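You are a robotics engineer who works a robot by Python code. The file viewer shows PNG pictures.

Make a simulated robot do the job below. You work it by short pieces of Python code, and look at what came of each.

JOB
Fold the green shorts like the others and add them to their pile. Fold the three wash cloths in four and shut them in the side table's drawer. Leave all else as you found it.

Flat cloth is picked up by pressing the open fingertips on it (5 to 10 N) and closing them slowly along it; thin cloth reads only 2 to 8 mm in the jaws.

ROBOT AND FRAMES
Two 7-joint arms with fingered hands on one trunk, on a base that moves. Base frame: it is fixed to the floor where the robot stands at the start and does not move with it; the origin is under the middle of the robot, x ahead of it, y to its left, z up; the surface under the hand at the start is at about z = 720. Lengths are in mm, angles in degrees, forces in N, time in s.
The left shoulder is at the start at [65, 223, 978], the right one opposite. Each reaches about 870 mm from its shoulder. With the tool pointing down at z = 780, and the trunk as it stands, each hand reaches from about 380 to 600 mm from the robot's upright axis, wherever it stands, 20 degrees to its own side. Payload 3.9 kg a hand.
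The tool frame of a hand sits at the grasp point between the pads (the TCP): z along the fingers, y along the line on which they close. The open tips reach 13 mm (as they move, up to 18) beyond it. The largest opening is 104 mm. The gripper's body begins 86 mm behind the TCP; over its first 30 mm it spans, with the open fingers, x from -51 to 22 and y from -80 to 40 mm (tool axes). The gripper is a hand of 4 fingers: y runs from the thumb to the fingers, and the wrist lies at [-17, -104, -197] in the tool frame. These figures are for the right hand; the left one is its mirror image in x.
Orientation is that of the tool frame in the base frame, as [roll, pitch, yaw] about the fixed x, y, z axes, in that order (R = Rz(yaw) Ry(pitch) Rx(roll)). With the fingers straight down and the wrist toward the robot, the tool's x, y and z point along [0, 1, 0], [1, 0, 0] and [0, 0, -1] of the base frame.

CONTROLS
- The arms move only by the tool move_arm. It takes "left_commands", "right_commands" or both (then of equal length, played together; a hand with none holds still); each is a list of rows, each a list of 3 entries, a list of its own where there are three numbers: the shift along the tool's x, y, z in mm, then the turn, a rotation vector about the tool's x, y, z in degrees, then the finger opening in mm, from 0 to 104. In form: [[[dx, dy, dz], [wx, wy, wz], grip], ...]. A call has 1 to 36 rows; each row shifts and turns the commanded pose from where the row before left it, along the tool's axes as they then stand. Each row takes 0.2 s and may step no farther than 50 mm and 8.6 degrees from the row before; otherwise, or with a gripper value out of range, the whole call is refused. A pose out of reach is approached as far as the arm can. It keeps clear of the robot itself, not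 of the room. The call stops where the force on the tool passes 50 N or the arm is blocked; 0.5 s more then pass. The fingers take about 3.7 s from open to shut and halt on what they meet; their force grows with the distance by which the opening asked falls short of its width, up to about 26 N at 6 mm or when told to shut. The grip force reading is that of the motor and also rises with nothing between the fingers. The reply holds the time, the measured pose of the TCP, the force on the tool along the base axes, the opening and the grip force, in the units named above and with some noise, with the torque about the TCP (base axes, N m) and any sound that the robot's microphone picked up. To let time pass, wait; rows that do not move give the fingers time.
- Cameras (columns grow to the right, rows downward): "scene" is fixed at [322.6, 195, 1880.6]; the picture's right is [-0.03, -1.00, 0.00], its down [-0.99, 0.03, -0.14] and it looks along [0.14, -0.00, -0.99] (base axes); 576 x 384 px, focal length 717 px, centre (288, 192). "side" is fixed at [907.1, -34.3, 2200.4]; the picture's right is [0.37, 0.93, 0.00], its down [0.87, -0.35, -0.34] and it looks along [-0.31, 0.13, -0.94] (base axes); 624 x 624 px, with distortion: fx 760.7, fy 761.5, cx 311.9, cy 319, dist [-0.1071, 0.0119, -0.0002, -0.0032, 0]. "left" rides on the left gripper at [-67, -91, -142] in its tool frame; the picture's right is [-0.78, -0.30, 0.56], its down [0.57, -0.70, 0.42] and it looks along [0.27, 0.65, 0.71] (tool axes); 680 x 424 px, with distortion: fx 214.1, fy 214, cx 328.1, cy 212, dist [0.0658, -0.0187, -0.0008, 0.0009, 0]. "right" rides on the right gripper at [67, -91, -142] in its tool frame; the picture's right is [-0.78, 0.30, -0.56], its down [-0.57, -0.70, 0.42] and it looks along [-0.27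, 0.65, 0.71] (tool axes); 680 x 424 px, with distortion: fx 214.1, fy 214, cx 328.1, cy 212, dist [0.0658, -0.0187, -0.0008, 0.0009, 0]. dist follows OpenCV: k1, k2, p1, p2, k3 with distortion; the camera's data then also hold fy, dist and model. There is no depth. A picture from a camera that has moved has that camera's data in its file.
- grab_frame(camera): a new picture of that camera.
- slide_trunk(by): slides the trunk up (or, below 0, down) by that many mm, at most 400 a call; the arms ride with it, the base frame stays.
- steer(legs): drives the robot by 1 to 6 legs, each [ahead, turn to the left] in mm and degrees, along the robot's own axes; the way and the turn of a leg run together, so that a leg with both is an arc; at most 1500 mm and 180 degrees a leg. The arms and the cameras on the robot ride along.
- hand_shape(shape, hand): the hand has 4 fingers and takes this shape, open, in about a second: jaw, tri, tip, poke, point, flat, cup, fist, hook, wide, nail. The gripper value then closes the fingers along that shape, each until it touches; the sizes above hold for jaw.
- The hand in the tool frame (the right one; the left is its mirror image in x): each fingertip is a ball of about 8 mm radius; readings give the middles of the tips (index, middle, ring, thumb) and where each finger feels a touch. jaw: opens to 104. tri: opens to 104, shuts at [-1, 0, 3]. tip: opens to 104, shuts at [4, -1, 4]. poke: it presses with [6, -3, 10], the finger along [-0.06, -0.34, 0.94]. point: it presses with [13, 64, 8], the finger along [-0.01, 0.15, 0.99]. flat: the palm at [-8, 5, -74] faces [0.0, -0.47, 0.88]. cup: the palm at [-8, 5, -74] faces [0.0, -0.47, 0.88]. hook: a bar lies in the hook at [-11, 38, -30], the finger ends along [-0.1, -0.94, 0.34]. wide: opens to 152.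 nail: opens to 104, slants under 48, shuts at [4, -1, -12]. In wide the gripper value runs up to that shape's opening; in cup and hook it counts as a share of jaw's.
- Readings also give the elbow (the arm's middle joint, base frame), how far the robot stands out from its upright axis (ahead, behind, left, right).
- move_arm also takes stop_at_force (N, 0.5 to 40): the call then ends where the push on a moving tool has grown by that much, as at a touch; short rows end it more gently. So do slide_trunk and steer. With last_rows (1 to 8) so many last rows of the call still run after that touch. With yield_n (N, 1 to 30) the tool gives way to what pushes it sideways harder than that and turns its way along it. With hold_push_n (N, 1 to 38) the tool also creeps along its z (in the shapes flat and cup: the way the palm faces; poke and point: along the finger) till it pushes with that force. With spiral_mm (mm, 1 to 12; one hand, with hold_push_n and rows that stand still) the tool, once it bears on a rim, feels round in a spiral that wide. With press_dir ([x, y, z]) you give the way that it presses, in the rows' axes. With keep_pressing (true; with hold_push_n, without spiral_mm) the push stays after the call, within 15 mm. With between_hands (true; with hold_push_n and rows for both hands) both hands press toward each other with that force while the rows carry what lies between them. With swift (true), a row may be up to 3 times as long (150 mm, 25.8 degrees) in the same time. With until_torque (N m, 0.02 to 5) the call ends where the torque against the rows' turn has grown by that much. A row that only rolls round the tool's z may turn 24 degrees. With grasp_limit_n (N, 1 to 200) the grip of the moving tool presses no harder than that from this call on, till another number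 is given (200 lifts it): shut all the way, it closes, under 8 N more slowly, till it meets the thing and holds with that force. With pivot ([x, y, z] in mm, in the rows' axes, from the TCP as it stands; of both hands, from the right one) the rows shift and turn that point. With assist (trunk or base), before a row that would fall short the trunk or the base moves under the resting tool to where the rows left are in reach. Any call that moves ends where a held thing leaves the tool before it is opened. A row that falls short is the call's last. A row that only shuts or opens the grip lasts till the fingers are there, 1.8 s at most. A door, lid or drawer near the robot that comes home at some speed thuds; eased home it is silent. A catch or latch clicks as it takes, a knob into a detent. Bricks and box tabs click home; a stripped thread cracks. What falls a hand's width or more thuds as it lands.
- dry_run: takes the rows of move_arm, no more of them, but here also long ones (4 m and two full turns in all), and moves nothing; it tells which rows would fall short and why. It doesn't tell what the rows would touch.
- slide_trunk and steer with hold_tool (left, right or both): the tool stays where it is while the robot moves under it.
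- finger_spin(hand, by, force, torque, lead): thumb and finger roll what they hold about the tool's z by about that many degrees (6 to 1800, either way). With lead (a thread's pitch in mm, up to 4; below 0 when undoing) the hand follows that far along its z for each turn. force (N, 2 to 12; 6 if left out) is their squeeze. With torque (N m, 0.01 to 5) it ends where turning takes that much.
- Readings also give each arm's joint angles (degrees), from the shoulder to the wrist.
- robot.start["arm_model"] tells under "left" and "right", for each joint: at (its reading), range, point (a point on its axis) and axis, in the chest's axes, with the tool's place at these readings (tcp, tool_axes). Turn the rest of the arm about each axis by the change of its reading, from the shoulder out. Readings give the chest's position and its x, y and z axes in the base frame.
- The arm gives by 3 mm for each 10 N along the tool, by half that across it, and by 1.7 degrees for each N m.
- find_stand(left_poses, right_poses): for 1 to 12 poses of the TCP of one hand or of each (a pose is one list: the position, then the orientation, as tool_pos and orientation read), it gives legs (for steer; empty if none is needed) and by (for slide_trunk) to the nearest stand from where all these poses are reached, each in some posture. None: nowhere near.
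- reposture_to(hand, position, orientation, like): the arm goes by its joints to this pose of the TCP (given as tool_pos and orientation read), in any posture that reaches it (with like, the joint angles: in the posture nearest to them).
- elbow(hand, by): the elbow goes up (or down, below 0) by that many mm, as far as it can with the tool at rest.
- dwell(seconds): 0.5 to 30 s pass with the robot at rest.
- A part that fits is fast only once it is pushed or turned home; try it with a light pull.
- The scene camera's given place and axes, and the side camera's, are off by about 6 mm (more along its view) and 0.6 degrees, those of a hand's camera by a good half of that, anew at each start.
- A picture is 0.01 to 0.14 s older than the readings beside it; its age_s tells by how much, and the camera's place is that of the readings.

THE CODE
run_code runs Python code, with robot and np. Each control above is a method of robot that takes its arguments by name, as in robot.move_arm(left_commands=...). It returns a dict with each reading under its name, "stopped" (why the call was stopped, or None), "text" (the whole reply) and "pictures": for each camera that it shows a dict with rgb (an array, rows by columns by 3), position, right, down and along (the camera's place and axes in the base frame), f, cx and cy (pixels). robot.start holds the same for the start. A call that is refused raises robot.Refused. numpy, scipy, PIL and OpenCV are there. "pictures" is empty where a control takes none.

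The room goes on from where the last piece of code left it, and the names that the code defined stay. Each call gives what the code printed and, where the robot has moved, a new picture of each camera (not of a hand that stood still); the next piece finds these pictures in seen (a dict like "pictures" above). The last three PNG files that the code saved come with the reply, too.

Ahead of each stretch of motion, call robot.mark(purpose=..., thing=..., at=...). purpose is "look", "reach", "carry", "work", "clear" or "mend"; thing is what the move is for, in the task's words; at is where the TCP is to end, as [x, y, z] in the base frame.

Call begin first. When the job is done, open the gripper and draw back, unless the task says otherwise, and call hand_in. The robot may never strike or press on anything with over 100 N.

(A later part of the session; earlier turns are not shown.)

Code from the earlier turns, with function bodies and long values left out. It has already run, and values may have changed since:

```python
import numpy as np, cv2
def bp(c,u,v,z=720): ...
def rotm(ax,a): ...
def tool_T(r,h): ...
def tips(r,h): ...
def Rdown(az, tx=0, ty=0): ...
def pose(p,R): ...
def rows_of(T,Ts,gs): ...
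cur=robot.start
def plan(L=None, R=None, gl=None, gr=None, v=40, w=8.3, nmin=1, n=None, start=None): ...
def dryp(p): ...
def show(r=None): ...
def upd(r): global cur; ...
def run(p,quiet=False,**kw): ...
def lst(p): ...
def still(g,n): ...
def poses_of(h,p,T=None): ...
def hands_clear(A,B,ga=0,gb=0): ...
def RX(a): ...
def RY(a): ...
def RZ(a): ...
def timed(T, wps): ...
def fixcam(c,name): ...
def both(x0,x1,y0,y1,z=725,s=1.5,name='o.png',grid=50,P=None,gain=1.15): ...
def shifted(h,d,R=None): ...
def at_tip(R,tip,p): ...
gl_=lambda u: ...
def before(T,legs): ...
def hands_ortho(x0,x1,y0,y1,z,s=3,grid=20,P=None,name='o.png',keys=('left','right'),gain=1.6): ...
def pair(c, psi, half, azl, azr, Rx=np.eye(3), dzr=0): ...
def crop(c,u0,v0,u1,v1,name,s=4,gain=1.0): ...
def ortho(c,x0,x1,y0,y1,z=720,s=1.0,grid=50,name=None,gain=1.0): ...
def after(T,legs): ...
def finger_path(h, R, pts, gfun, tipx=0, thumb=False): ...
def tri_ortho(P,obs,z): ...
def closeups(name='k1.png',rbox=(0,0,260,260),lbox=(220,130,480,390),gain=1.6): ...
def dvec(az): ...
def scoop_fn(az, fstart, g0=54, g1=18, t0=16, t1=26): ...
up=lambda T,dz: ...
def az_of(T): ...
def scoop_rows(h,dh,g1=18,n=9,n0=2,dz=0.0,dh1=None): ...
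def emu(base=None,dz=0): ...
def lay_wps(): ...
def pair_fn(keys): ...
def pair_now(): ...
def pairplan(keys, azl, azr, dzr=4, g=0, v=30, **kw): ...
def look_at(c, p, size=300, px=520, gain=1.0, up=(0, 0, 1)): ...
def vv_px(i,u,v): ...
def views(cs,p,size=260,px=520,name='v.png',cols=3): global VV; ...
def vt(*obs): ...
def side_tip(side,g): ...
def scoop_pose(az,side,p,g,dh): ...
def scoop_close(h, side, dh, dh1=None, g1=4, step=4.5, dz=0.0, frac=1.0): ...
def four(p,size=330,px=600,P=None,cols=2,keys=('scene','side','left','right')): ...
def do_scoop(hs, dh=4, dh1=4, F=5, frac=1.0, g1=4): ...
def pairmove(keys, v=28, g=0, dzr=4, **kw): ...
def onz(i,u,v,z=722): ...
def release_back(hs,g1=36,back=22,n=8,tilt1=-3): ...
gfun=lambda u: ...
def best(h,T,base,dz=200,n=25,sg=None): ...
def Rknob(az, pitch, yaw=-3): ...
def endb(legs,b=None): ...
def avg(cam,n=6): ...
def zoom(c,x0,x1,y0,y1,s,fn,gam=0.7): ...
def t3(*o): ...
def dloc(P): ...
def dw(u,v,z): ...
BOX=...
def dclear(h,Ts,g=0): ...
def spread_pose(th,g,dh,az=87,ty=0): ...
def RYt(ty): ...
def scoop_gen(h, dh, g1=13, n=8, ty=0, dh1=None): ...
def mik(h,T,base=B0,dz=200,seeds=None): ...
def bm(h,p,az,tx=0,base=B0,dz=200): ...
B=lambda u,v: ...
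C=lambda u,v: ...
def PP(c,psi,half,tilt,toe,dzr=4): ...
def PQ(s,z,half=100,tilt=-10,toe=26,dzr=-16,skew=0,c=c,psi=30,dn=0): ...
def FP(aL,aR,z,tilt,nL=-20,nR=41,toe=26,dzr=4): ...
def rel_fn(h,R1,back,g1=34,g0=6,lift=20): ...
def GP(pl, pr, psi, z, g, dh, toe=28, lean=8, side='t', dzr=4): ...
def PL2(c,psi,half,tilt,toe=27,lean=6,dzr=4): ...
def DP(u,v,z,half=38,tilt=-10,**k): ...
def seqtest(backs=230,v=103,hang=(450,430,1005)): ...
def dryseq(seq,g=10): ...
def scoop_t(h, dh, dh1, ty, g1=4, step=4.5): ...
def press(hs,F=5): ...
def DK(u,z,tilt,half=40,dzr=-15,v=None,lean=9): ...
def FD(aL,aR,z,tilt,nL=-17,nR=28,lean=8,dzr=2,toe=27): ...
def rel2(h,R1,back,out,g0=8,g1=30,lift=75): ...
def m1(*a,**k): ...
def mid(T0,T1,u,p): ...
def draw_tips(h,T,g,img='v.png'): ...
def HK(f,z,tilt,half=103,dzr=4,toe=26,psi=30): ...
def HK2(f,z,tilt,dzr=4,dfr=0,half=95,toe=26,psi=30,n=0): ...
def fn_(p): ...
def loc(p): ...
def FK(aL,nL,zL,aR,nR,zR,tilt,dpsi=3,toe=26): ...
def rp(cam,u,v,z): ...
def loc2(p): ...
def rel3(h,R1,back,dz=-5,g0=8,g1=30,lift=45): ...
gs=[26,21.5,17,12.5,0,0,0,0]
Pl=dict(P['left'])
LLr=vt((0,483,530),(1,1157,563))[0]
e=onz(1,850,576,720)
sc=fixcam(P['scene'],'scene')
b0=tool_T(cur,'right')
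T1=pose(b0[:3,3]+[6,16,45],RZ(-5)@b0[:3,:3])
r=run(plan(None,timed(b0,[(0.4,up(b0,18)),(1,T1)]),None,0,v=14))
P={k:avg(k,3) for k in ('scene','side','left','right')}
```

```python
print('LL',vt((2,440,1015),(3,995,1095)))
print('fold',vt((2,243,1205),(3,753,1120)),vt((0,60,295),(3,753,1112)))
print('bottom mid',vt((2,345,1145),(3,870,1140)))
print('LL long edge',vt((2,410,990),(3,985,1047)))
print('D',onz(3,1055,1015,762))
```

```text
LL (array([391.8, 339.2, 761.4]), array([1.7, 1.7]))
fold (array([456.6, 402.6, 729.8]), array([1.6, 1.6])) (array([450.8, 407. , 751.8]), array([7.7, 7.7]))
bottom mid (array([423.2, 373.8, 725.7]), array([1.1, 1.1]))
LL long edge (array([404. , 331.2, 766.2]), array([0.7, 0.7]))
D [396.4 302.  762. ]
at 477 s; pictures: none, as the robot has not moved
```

```python
for base in [(-26,435,0),(-90,435,0),(-130,435,0)]:
  for y in (430,480,530):
    print(base,y,'Rrel',m1('right',pose((335,y-10,745),Rdown(-25,-8)),base,226),'L@D',[m1('left',pose((308,y,722),Rdown(az,-35)),base,226) for az in (-10,-30)],'R@A',m1('right',pose((440,y-190,740),Rdown(55,-15)),base,226),'R@corner',m1('right',pose((308,y,722),Rdown(-22,-35)),base,226),'Lfold',m1('left',pose((420,y+45,760),Rdown(-85,-20)),base,226),'far',m1('right',pose((570,y-120,800),Rdown(56,-10)),base,226))
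sc=fixcam(P['scene'],'scene')
print([bp(sc,u,v,719).round() for u,v in ((20,307),(100,309),(200,312),(300,315))])
print(BOX)
```

```text
(-26, 435, 0) 430 Rrel 31 L@D [48, 23] R@A -99 R@corner 33 Lfold 38 far 50
(-26, 435, 0) 480 Rrel 26 L@D [44, 24] R@A -99 R@corner 26 Lfold 38 far 50
(-26, 435, 0) 530 Rrel 21 L@D [41, 25] R@A 50 R@corner 18 Lfold 41 far 51
(-90, 435, 0) 430 Rrel 31 L@D [51, 28] R@A 46 R@corner 32 Lfold 52 far 65
(-90, 435, 0) 480 Rrel 26 L@D [48, 35] R@A 44 R@corner 26 Lfold 53 far 65
(-90, 435, 0) 530 Rrel 22 L@D [15, 35] R@A 44 R@corner 18 Lfold 55 far 63
(-130, 435, 0) 430 Rrel 31 L@D [54, 28] R@A 53 R@corner 32 Lfold 60 far 62
(-130, 435, 0) 480 Rrel 27 L@D [51, 37] R@A 52 R@corner 26 Lfold 59 far 60
(-130, 435, 0) 530 Rrel 23 L@D [48, 42] R@A 52 R@corner 18 Lfold 55 far 55
[array([331., 626., 719.]), array([325., 498., 719.]), array([316., 338., 719.]), array([307., 179., 719.])]
{'top': ([216, -900, 692], [800, 460, 723]), 'rwall': ([0, -10, 590], [400, 0, 667]), 'lwall': ([0, 371, 590], [400, 381, 667]), 'front': ([-10, -10, 590], [0, 381, 667]), 'panel': ([-28, -28, 575], [-9, 399, 695])}
at 477 s; pictures: none, as the robot has not moved
```

```python
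legs=[[-65,0]]
b0=tool_T(cur,'right');a0=tool_T(cur,'left')
Rr=Rdown(-25,-7)@rotm([0,1,0],np.radians(6))
TRf=at_tip(Rr,(0,14,3),(340,478,741))
TRm=before(up(TRf,22),legs)
TLw=before(pose((330,655,800),Rdown(-40,-22)),legs)
fl=timed(a0,[(0.75,TLw),(1,TLw)]);fr=timed(b0,[(0.15,pose(b0[:3,3]+[0,10,4],b0[:3,:3])),(1,TRm)])
p=plan(fl,fr,44,0,v=28);print(dryp(p))
Ls=poses_of('left',p);Rs=poses_of('right',p);print([round(hands_clear(x,y,44,10)) for x,y in zip(Ls,Rs)])
if 'every' in dryp(p)[1]:
    robot.mark(purpose='mend',thing='red wash cloth',at=lst(TRf[:3,3]))
    r=run(p,quiet=True)
    r=robot.steer(legs=legs);upd(r);show()
    P={k:avg(k,3) for k in ('scene','side','left','right')}
    four(np.array([390,430,735]),size=330,px=650,P=P)
```

```text
(20, 'every row is in reach')
[83, 96, 99, 105, 113, 122, 130, 137, 141, 144, 145, 142, 137, 129, 118, 107, 95, 83, 74, 69]
t 482.6 stopped None base [-89.4, 433.8, -0.1] chest z 1205.7
l [330.5, 655.0, 799.5] az -40 z [0.28, -0.24, -0.93] F [0.6, 0.2, -0.3] open 42.6 gf 0.0 q [-19, 71, -33, 118, -9, 2, 52] el [-63, 926, 1098]
r [327.0, 483.7, 762.5] az -25 z [0.15, 0.04, -0.99] F [0.6, -0.1, -1.1] open 11.4 gf 26.3 q [5, 5, -65, 95, -38, -88, 93] el [15, 215, 917]
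at 483 s; pictures: scene, right, left, side, v.png
```

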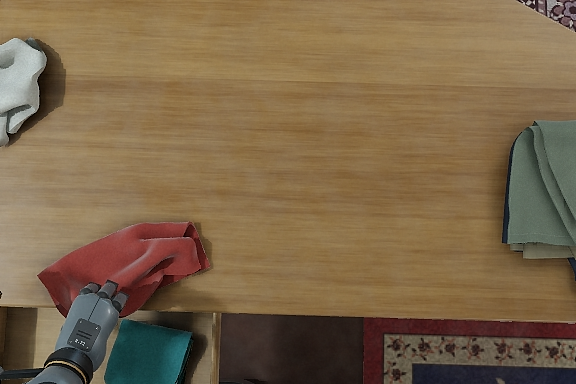

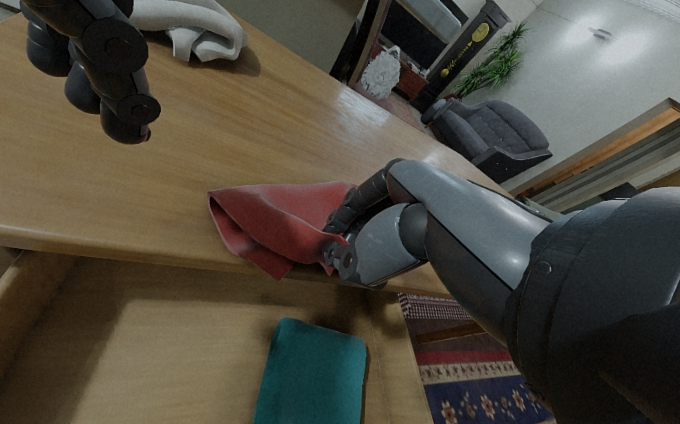

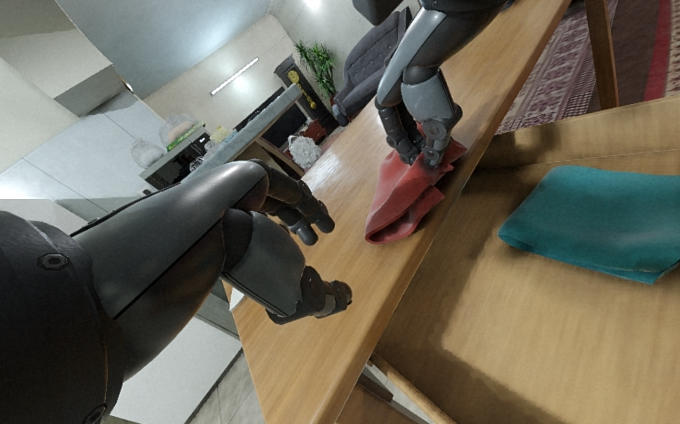

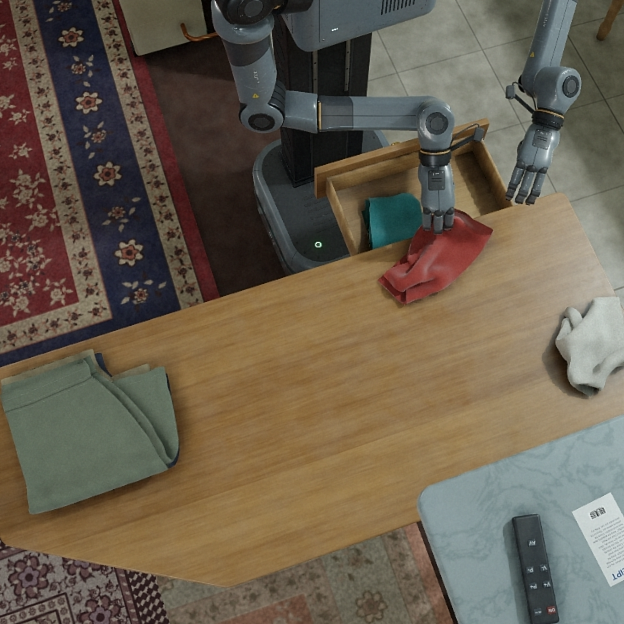

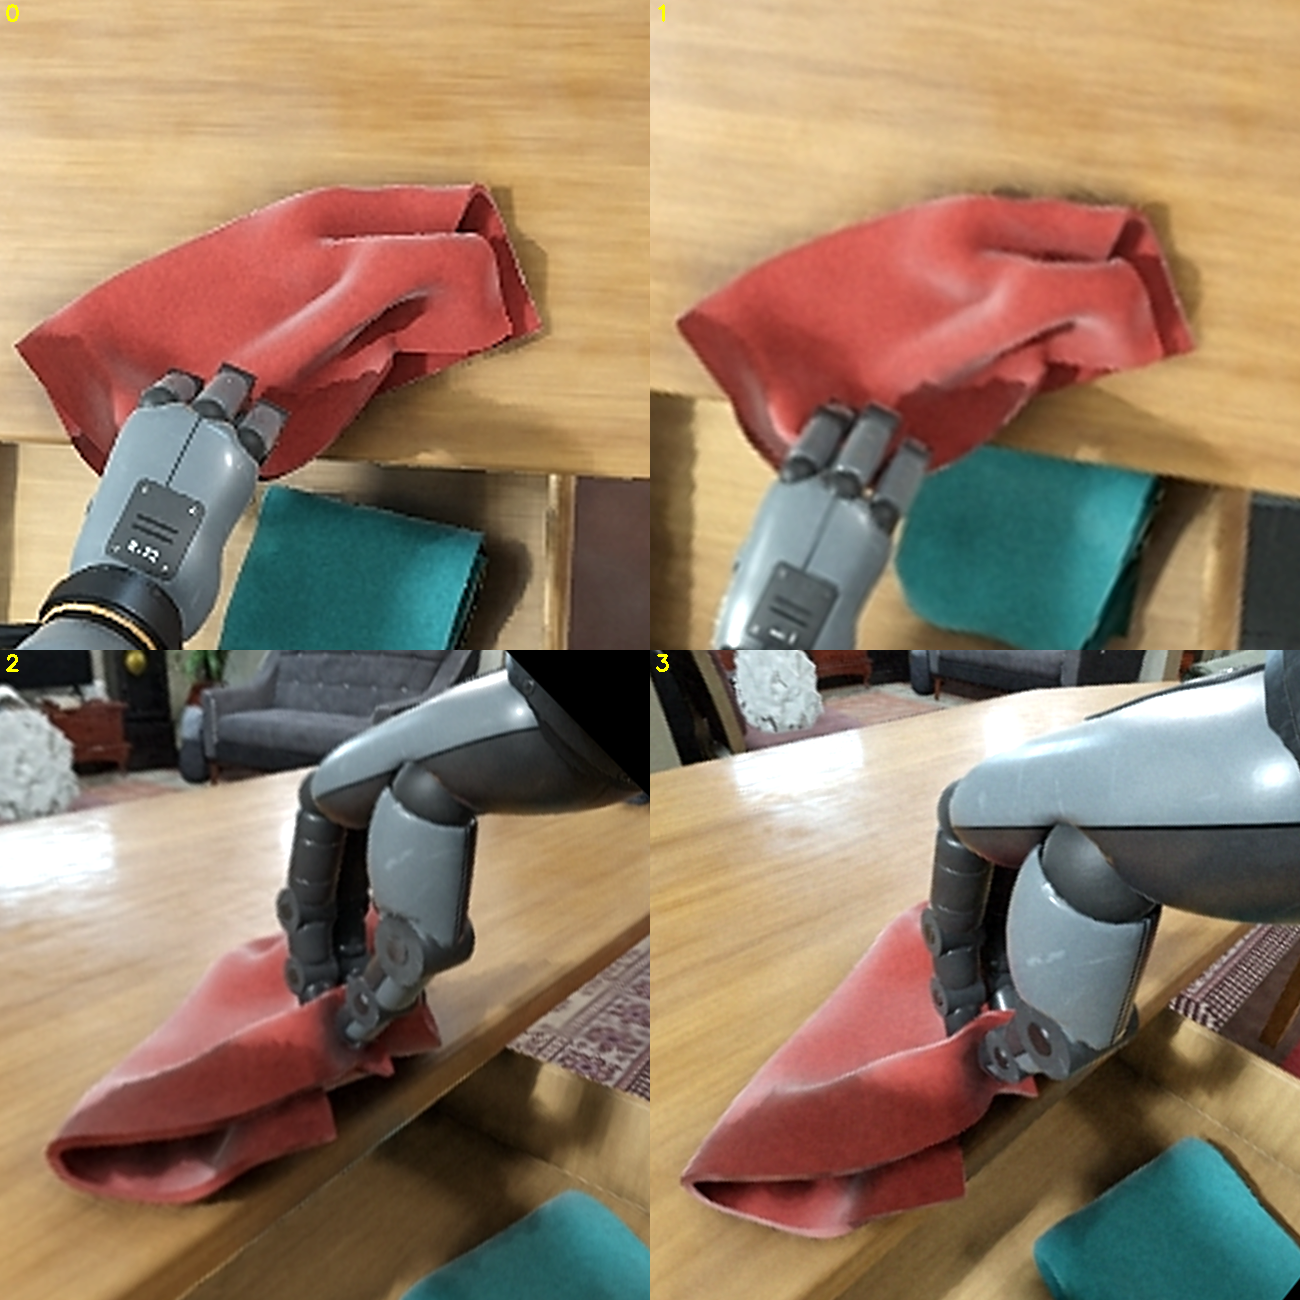

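```python
b0=tool_T(cur,'right');R0=b0[:3,:3]
f0=b0[:3,3]+R0@np.array([0,14,3.]);print(f0)
f1=np.array([341,477,743.])
Ts=[];gs=[]
for u in (0.35,0.75,1): Ts.append(at_tip(R0,(0,14,3),f0+(f1-f0)*u));gs.append(0)
for g,dz in ((17,0),(23,0),(29,0),(35,2),(35,12)): Ts.append(at_tip(R0,(0,max(14,g/2+6),3),f1+[0,0,dz]));gs.append(g)
TH=pose((385,345,805),Rdown(25,-15))
p2=plan(None,timed(Ts[-1],[(0.3,pose(Ts[-1][:3,3]+[5,-12,35],R0)),(1,TH)]),None,35,v=32,start={'right':Ts[-1]})
p={'right_commands':rows_of(b0,Ts,gs)+p2['right_commands']};print(dryp(p))
if 'every' in dryp(p)[1]:
    robot.mark(purpose='mend',thing='red wash cloth',at=lst(TH[:3,3]))
    r=run(p)
    P={k:avg(k,3) for k in ('scene','side','left','right')}
    four(np.array([360,440,725]),size=330,px=650,P=P)
```

```text
[340.1 478.  761.2]
(19, 'every row is in reach')
t 487.8 stopped None base [-89.4, 433.8, -0.1] chest z 1205.9
l [329.4, 654.9, 800.1] az -40 z [0.29, -0.25, -0.93] F [0.3, 0.3, -0.1] open 42.6 gf 0.1 q [-19, 71, -33, 118, -9, 2, 52] el [-63, 926, 1098]
r [383.3, 345.3, 805.4] az 25 z [0.24, 0.11, -0.97] F [0.7, 0.0, -0.3] open 31.5 gf 0.1 q [8, 51, -56, 120, -9, -43, 59] el [35, 3, 1011]
   right joints allow a turn about the tool's z of : [110.0, -250.0]
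at 488 s; pictures: scene, right, side, v.png
```

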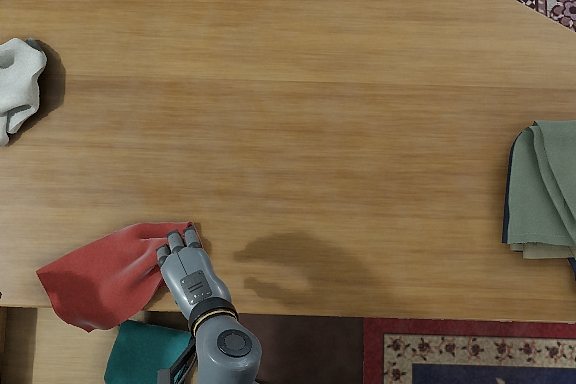

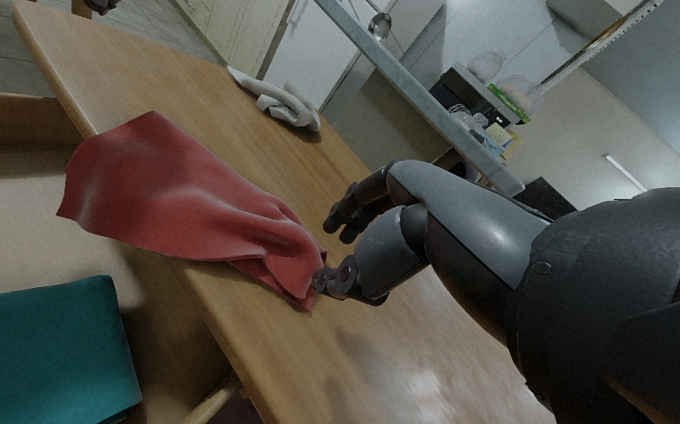

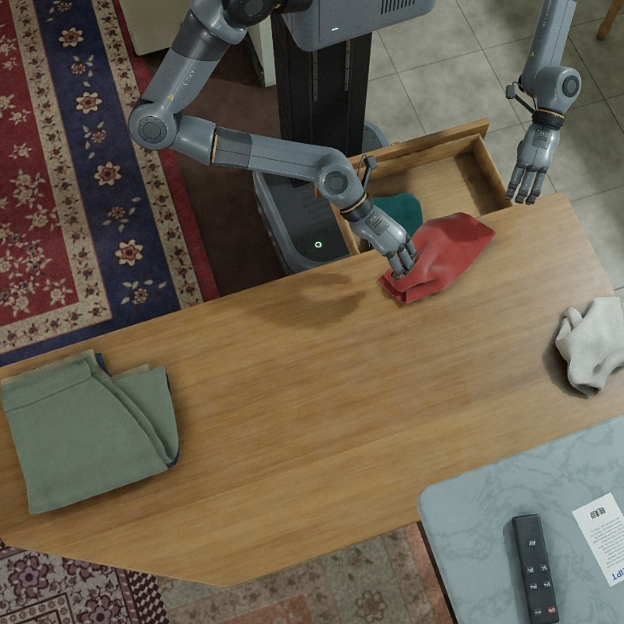

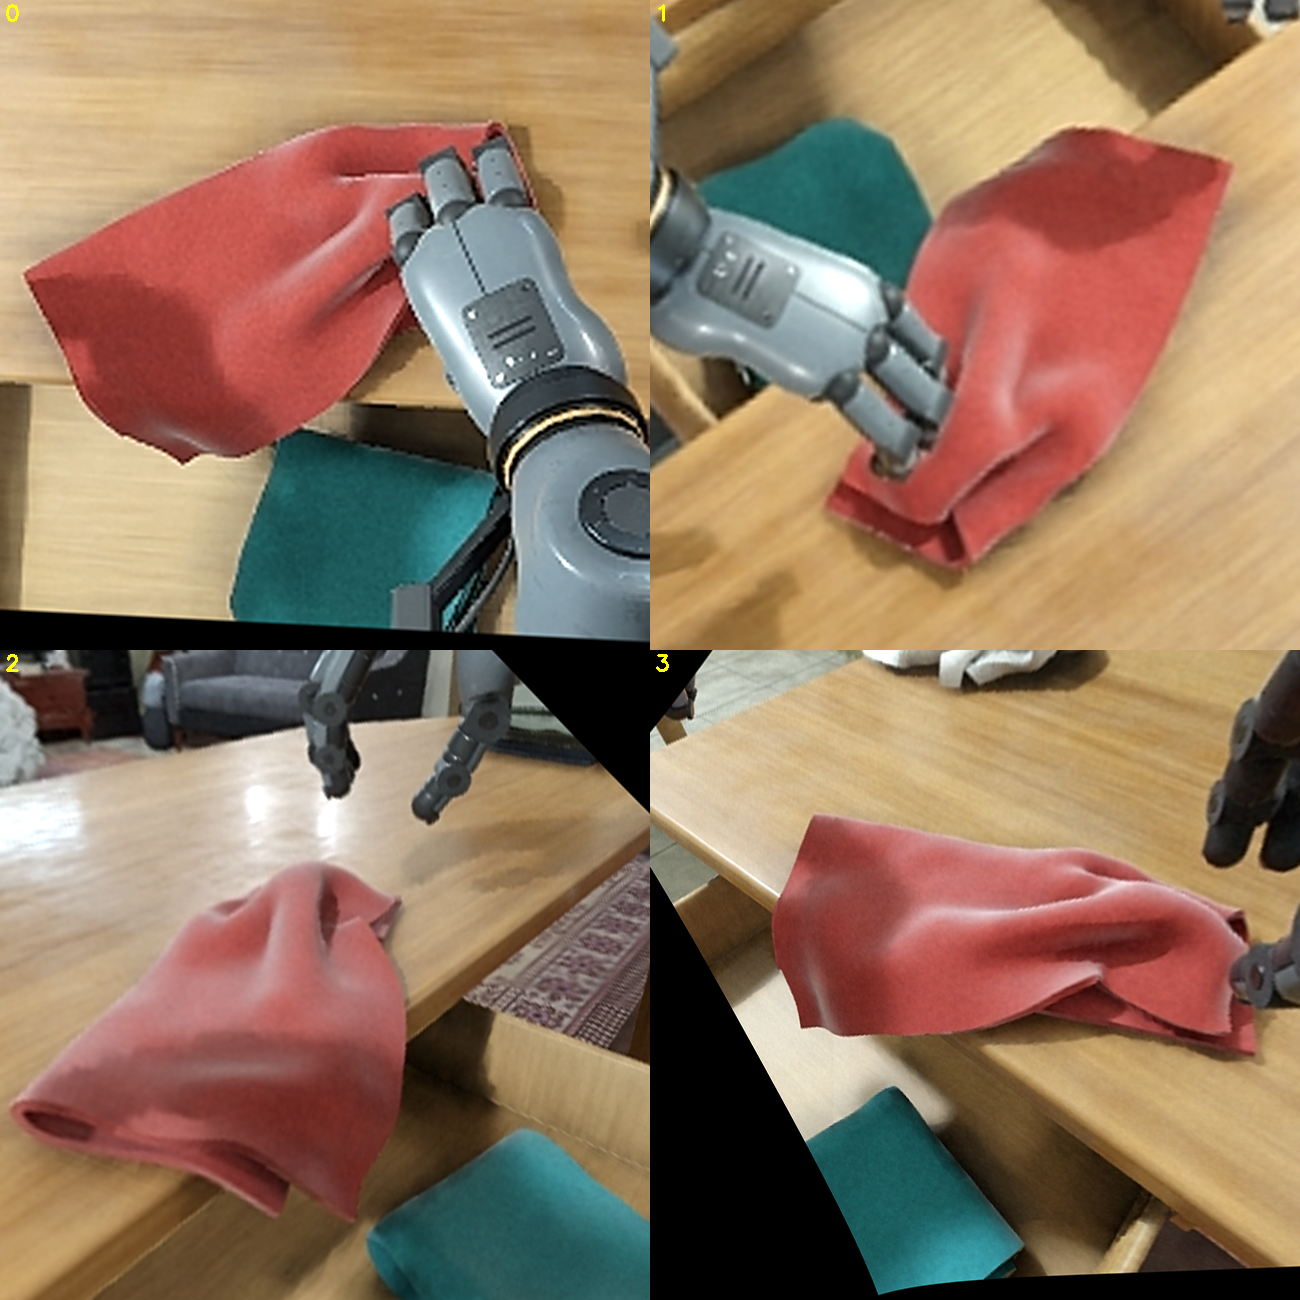

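```python
print('D',vt((0,183,463),(2,355,1219)),vt((0,183,463),(3,802,1026)),vt((2,355,1219),(3,802,1026)))
print('LL',vt((0,122,435),(2,278,1216)),vt((0,122,435),(3,778,965)))
print('short edge',vt((0,150,445),(2,275,1165)),vt((0,95,415),(2,195,1140)))
print('top edge',vt((0,240,456),(2,388,1140)),vt((0,240,456),(3,885,1035)),vt((0,320,412),(3,990,1025)),vt((0,320,412),(2,405,1040)))
print('pleat',vt((3,1100,968),(2,357,917)),'A',vt((3,1228,1033),(1,856,448)),vt((3,1228,1033),(2,395,900)),'LR',vt((3,1255,1055),(1,825,505)))
print('foldL',vt((0,24,272),(2,12,1105),(3,815,817)))
four(np.array([385,350,730]),size=150,px=650,P=P,keys=('side','left','right'),cols=3)
```

```text
D (array([285.9, 526.8, 677.5]), array([1.8, 1.8])) (array([293.1, 522.5, 681.9]), array([6.6, 6.6])) (array([293.7, 521.9, 672.7]), array([6.6, 6.6]))
LL (array([301.4, 555.3, 695.2]), array([1.6, 1.6])) (array([308.3, 550.6, 702. ]), array([6.3, 6.3]))
short edge (array([303.3, 541.3, 706.9]), array([6.5, 6.5])) (array([318.8, 564.9, 729.1]), array([6.5, 6.5]))
top edge (array([291. , 492.5, 690.6]), array([1.1, 1.1])) (array([302.1, 472.4, 717.1]), array([16.3, 16.3])) (array([319.5, 419.7, 763.8]), array([14.6, 14.6])) (array([312.9, 445.1, 707.4]), array([3., 3.]))
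pleat (array([381.8, 386.5, 737.4]), array([7.3, 7.3])) A (array([380.6, 335.8, 754.4]), array([7., 7.])) (array([393. , 324.3, 723.6]), array([7.7, 7.7])) LR (array([388.9, 314.9, 736.4]), array([1.2, 1.2]))
foldL (array([391.7, 595.3, 733.3]), array([4.4, 2.1, 5.6]))
at 488 s; pictures: v.png
```

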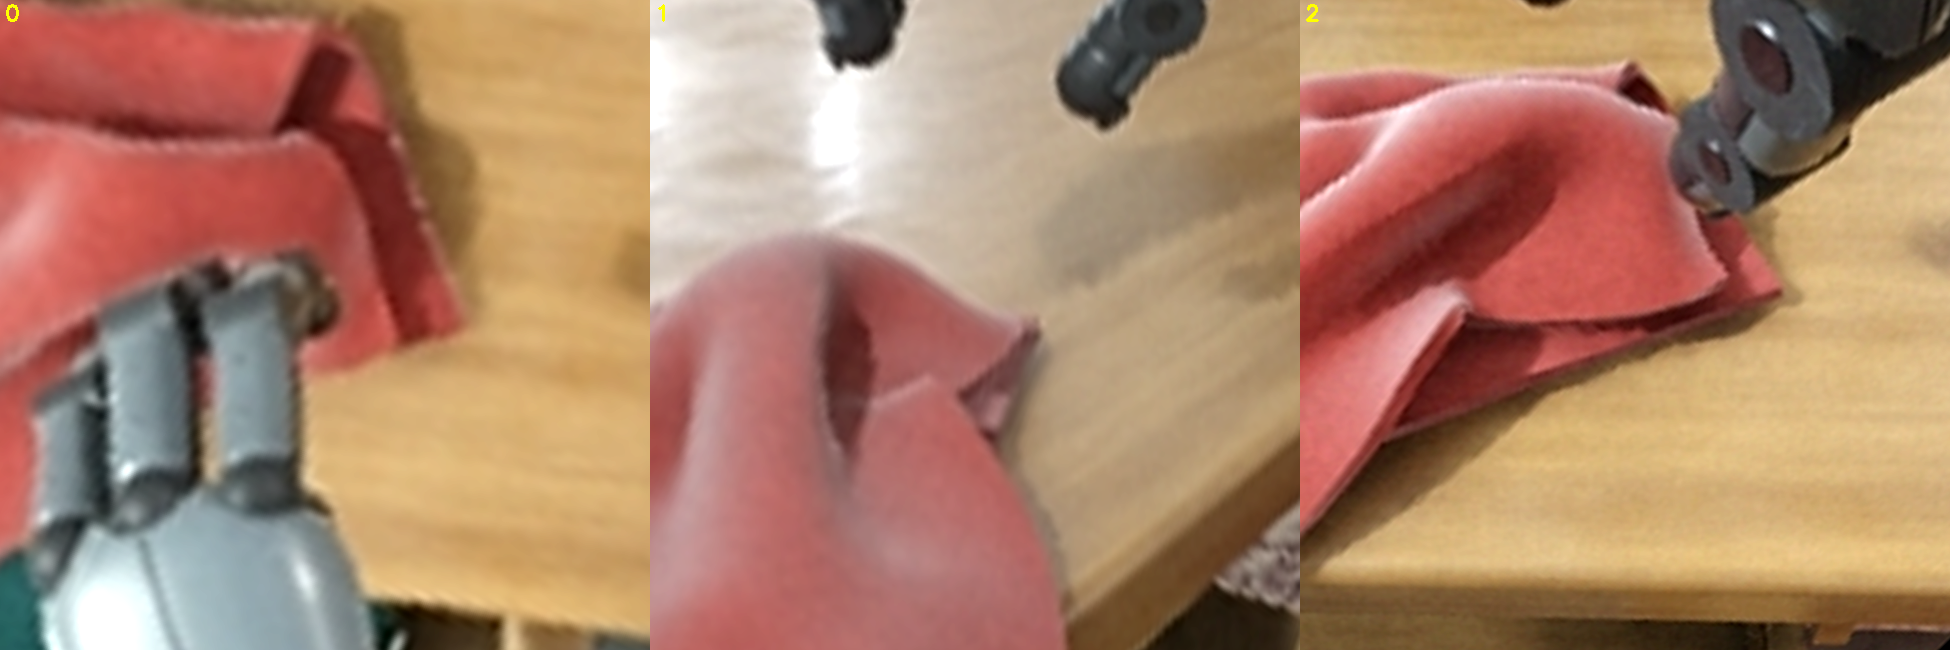

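```python
four(np.array([360,440,725]),size=330,px=650,P=P)
def edge3(i,ptsA,j,ptsB,n=40):
    ptsB=np.array(ptsB,float);s=np.linspace(0,len(ptsB)-1,n);B=np.c_[np.interp(s,range(len(ptsB)),ptsB[:,0]),np.interp(s,range(len(ptsB)),ptsB[:,1])]
    out=[]
    for a in ptsA:
        rs=[vt((i,*a),(j,*b)) for b in B];k=int(np.argmin([x[1][0] for x in rs]));out.append(rs[k]);print(a,B[k].round(),rs[k])
    return out
_=edge3(0,[(350,388),(320,412),(290,437),(265,450),(240,456),(205,455)],2,[(392,965),(403,1000),(406,1040),(402,1090),(388,1140),(363,1185),(355,1219)])
b1=tuple(cur['robot x, y, heading'])
def TP(th,az,tilt,g): return at_tip(Rdown(az,tilt),side_tip('t',g),th)
for az in (0,-12,-25):
  print(az,[m1('left',TP(th,az,t,g),b1,226) for th,t,g in (((265,462,692),-50,64),((306,462,688),-50,64),((288,518,716),-45,60),((286,520,714),-40,4))])
```

```text
(350, 388) [394. 970.] (array([328.2, 425.9, 731.5]), array([0.1, 0.1]))
(320, 412) [400. 992.] (array([315.8, 441.3, 730.9]), array([0.2, 0.2]))
(290, 437) [ 405. 1028.] (array([303.1, 458.3, 724.8]), array([0., 0.]))
(265, 450) [ 406. 1034.] (array([296.6, 470. , 730.5]), array([0., 0.]))
(240, 456) [ 403. 1003.] (array([294.3, 478.1, 750.7]), array([0.1, 0.1]))
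(205, 455) [392. 965.] (array([294.8, 489.8, 773.4]), array([0.7, 0.7]))
0 [47, 47, 49, 49]
-12 [43, 41, 27, 26]
-25 [35, 32, 32, 30]
at 488 s; pictures: v.png
```

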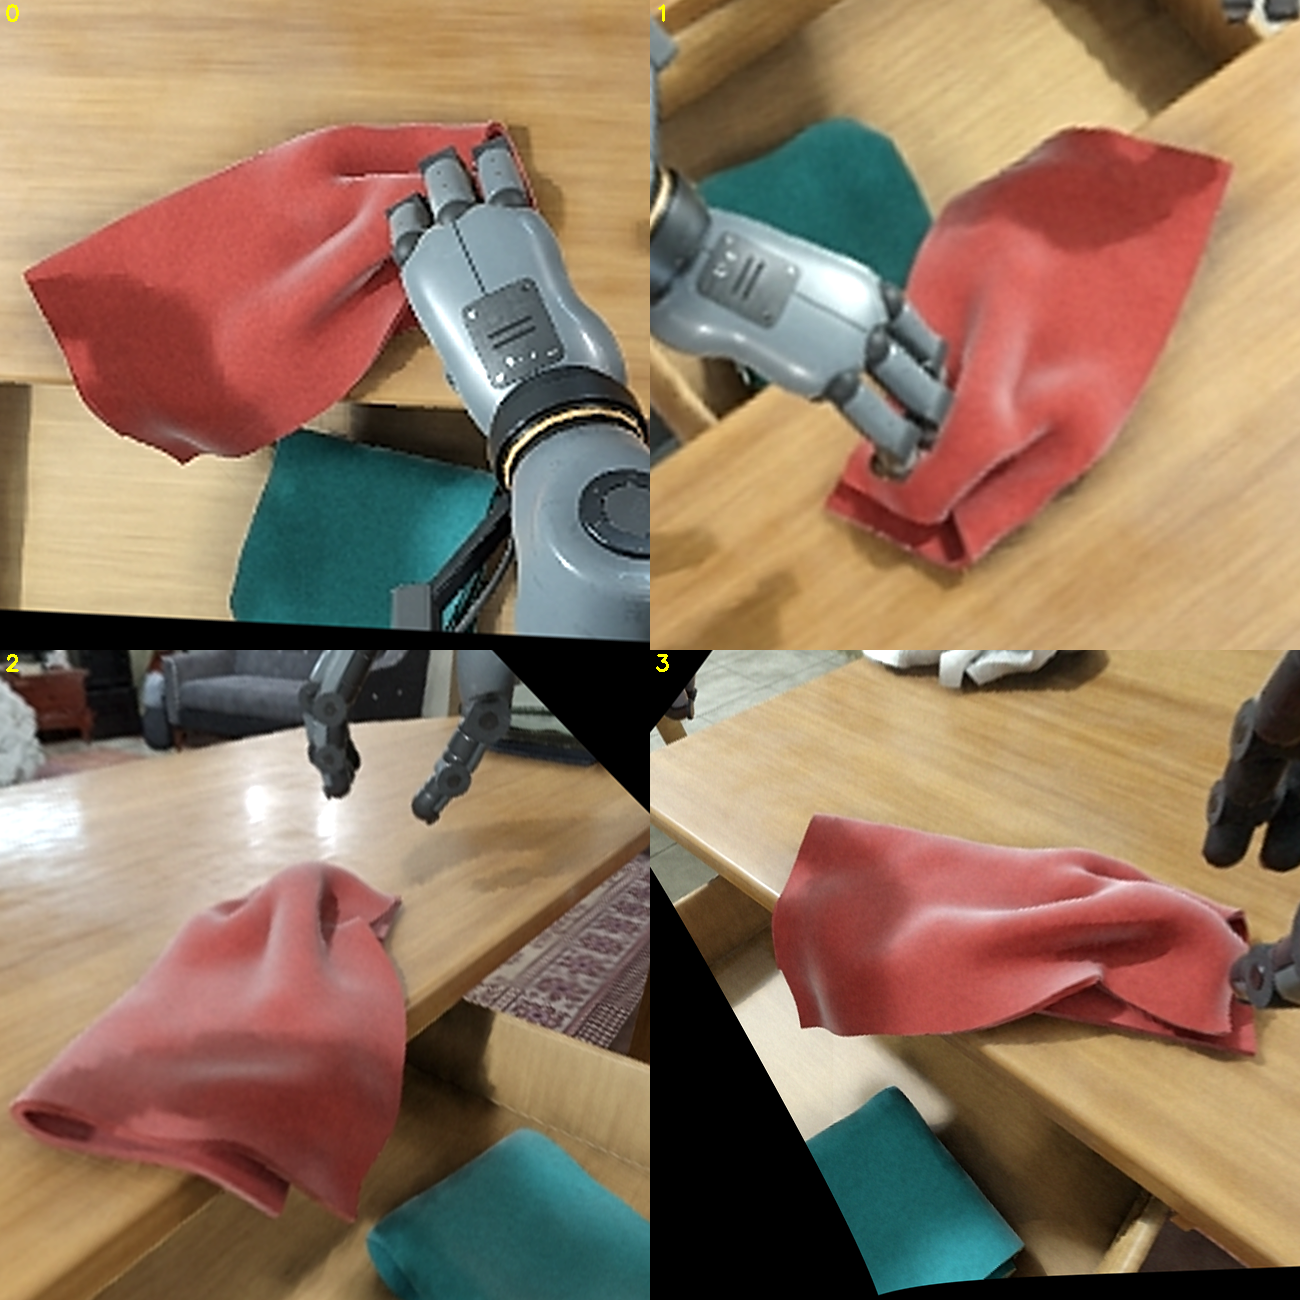

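```python
a0=tool_T(cur,'left');g=58;az=-10
keys=[(0.28,TP((268,560,765),-25,-36,g)),(0.5,TP((270,462,712),az,-48,g)),(0.62,TP((300,455,700),az,-48,g)),(0.74,TP((302,477,702),az,-48,g)),(0.87,TP((295,500,710),az,-47,g)),(1,TP((287,518,717),az,-46,g))]
p=plan(timed(a0,keys),None,g,None,v=30);print(dryp(p))
Ls=poses_of('left',p);B=tool_T(cur,'right');print([round(hands_clear(x,B,g,32)) for x in Ls],dclear('left',Ls,g))
print([tuple((T[:3,3]+T[:3,:3]@side_tip('t',g)).round().astype(int).tolist()) for T in Ls])
```

```text
(21, 'every row is in reach')
[239, 227, 213, 198, 183, 167, 149, 129, 113, 104, 99, 92, 87, 92, 100, 108, 115, 123, 129, 135, 137] {'top': 9, 'rwall': 101, 'lwall': 110, 'front': 55, 'panel': 29}
[(299, 668, 783), (291, 651, 781), (282, 630, 778), (275, 608, 775), (270, 587, 771), (268, 565, 766), (268, 540, 759), (268, 512, 745), (269, 486, 730), (269, 467, 717), (273, 460, 708), (291, 456, 702), (300, 455, 700), (301, 463, 701), (302, 475, 702), (301, 485, 704), (297, 494, 708), (294, 502, 711), (291, 510, 714), (288, 515, 716), (287, 518, 717)]
at 488 s; pictures: scene, side
```

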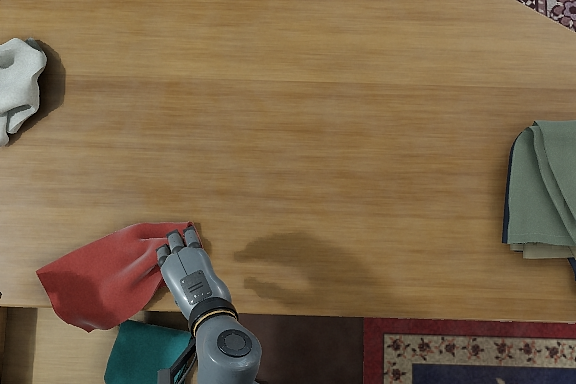

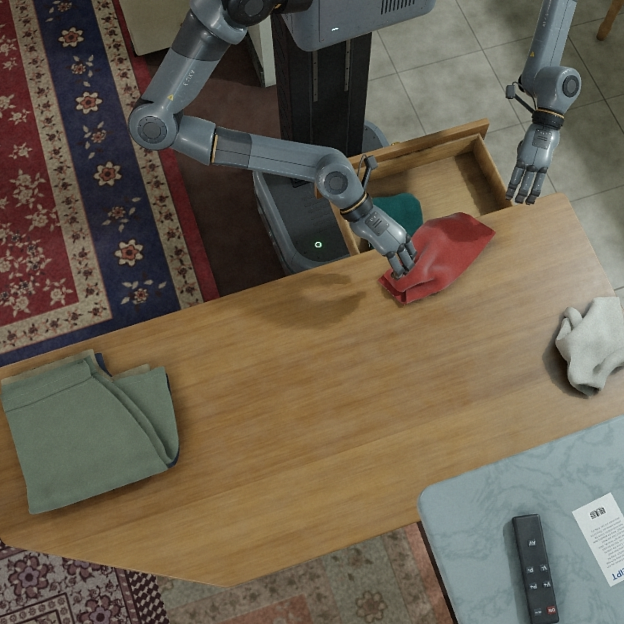

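```python
robot.mark(purpose='mend',thing='red wash cloth',at=lst(Ls[-1][:3,3]))
r=run(p)
P={k:avg(k,3) for k in ('scene','side','left','right')}
four(np.array([300,515,725]),size=190,px=650,P=P);print(tips(cur,'left').round())
```

```text
t 494.8 stopped None base [-89.3, 433.8, -0.1] chest z 1205.8
l [311.9, 513.7, 745.6] az -10 z [0.71, -0.13, -0.69] F [0.9, 0.2, -0.6] open 55.7 gf 0.2 q [-39, 8, -33, 114, 50, 14, -58] el [-194, 665, 966]
r [383.8, 345.6, 805.3] az 25 z [0.24, 0.11, -0.97] F [0.3, -0.2, -0.9] open 31.5 gf 0.1 q [9, 51, -56, 120, -9, -43, 59] el [36, 3, 1011]
   left joints allow a turn about the tool's z of : [310.0, -20.0]
[[338. 498. 770.]
 [341. 519. 768.]
 [343. 542. 772.]
 [289. 518. 717.]]
at 495 s; pictures: scene, left, side, v.png
```

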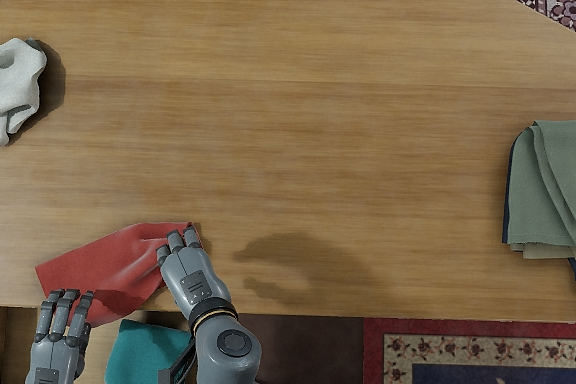

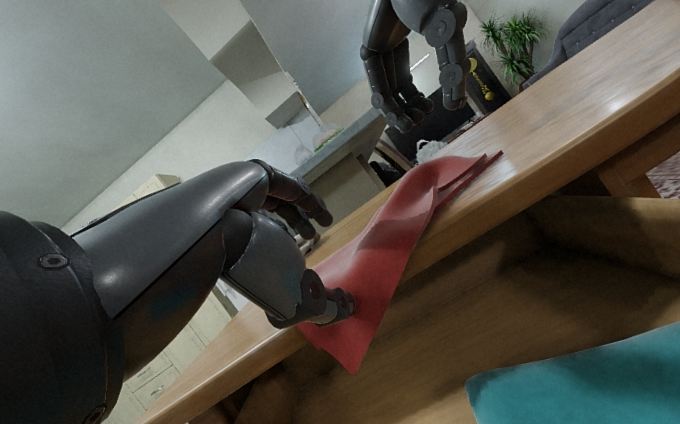

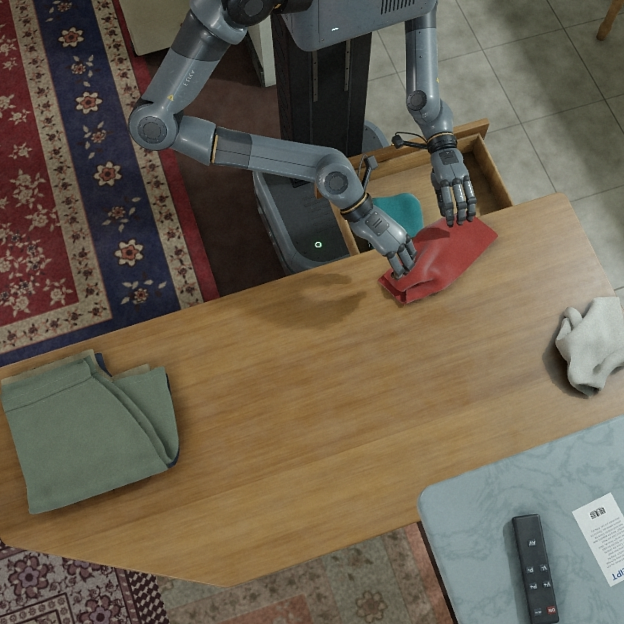

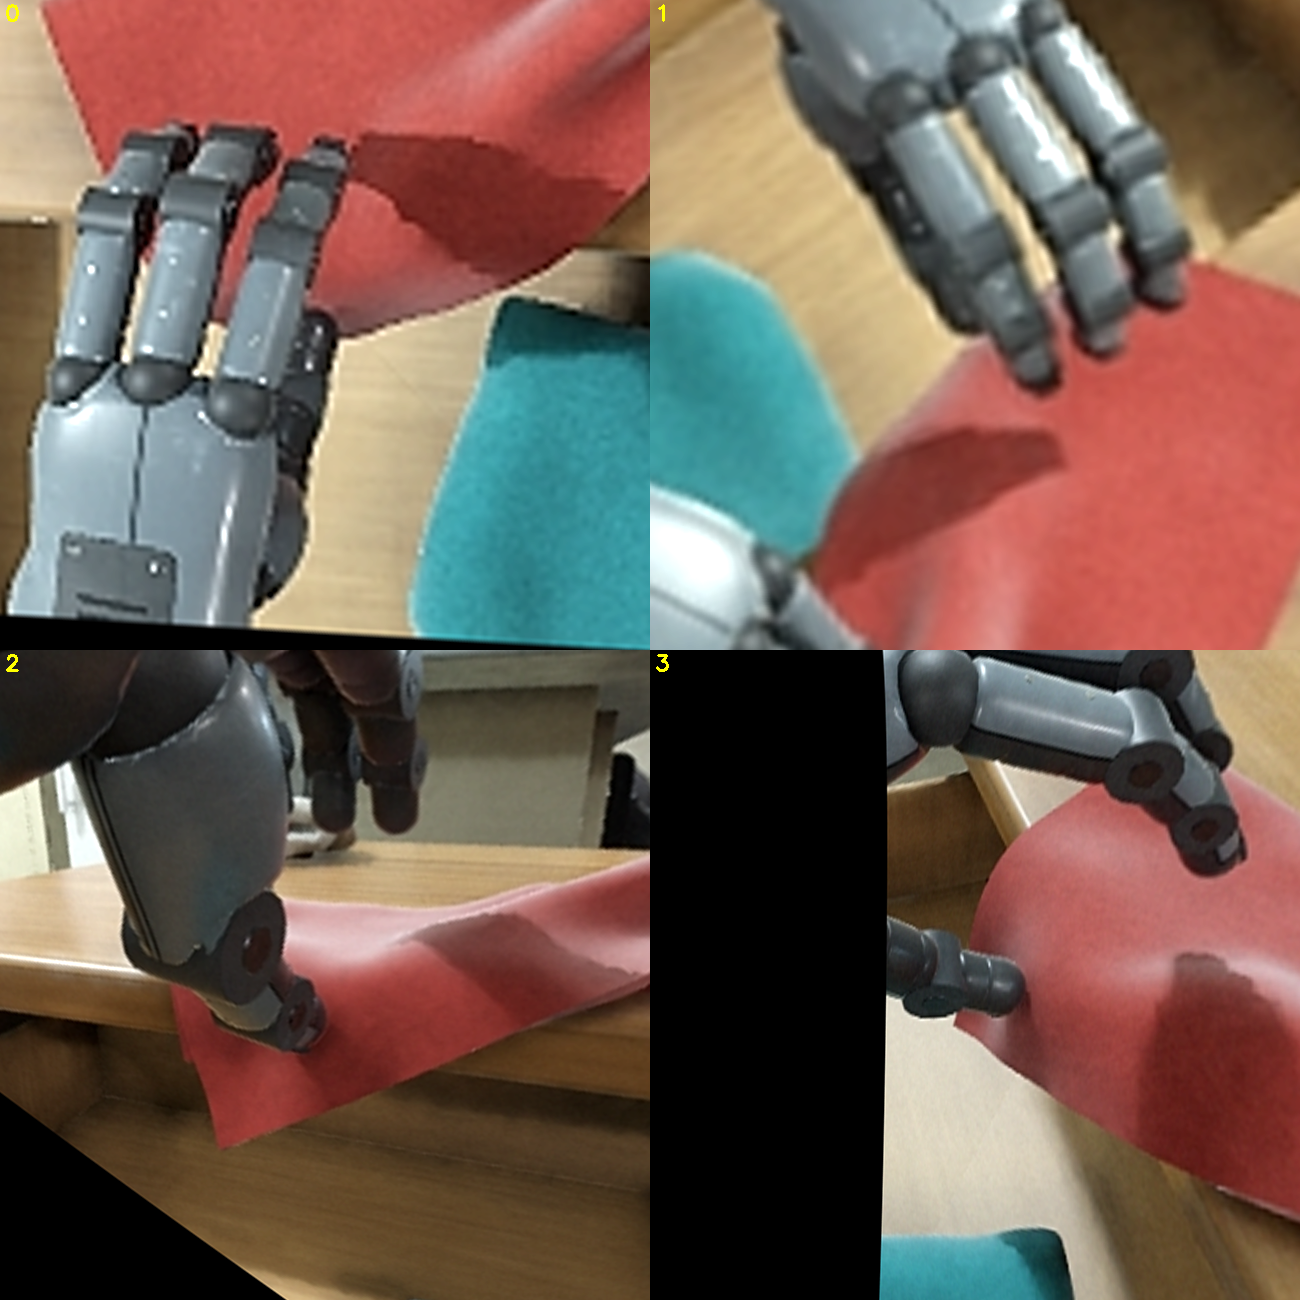

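```python
print('thumb told',tips(cur,'left')[3],'index',tips(cur,'left')[0])
print('thumb seen',vt((0,312,335),(2,300,1018)),vt((0,312,335),(3,1000,987)),vt((2,300,1018),(3,1000,987)))
print('index seen',vt((0,327,160),(2,396,810)),vt((1,1037,372),(2,396,810)),vt((3,1205,850),(2,396,810)))
print('D',vt((2,219,1146),(3,955,1025)))
_=edge3(2,[(300,1118),(400,1082),(480,1048),(560,1015),(630,985)],0,[(335,340),(400,325),(470,303),(530,278),(575,250),(620,212),(650,180)])
_=edge3(2,[(300,1118),(400,1082),(480,1048),(560,1015),(630,985)],3,[(955,1025),(1010,1068),(1070,1108),(1140,1148),(1220,1188),(1300,1222)])
for u,v in ((0,960),(120,972),(640,1000)): print('table edge',onz(2,u,v,717))
```

```text
thumb told [289.3 518.2 716.7] index [338.4 498.4 769.5]
thumb seen (array([296.7, 522.2, 712.2]), array([0.4, 0.4])) (array([302. , 516.4, 720.3]), array([6.3, 6.3])) (array([311.9, 525.3, 705.1]), array([1.1, 1.1]))
index seen (array([347.8, 502. , 769.8]), array([0.1, 0.1])) (array([341.4, 500.9, 770. ]), array([0.2, 0.2])) (array([358.6, 502. , 768.3]), array([1.6, 1.6]))
D (array([305. , 552.7, 656.6]), array([2., 2.]))
(300, 1118) [345. 338.] (array([294.8, 521.5, 679.6]), array([0.2, 0.2]))
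(400, 1082) [427. 317.] (array([301.8, 492.3, 692.2]), array([0.2, 0.2]))
(480, 1048) [498. 291.] (array([309.7, 468.9, 702.2]), array([0.3, 0.3]))
(560, 1015) [568. 254.] (array([320.8, 445.8, 710.8]), array([0.3, 0.3]))
(630, 985) [641. 190.] (array([339.5, 423.1, 716.3]), array([0., 0.]))
(300, 1118) [1300. 1222.] (array([nan, nan, nan]), array([nan, nan]))
(400, 1082) [1300. 1222.] (array([nan, nan, nan]), array([nan, nan]))
(480, 1048) [1300. 1222.] (array([nan, nan, nan]), array([nan, nan]))
(560, 1015) [1300. 1222.] (array([nan, nan, nan]), array([nan, nan]))
(630, 985) [1300. 1222.] (array([nan, nan, nan]), array([nan, nan]))
table edge [313.9 640.3 717. ]
table edge [311.2 589.7 717. ]
table edge [322.6 424.1 717. ]
at 495 s; pictures: none, as the robot has not moved
```

```python
P2=dict(P);P2['scene']=dict(P['scene']);P2['scene']['position']=np.array(P['scene']['position'])+[-8.4,-3.8,0]
four(np.array([300,515,725]),size=190,px=650,P=P2)
sc=fixcam(P2['scene'],'scene')
print('table edge',[bp(sc,u,v,715).round() for u,v in ((20,307),(200,312))])
```

```text
table edge [array([323., 624., 715.]), array([307., 335., 715.])]
at 495 s; pictures: v.png
```

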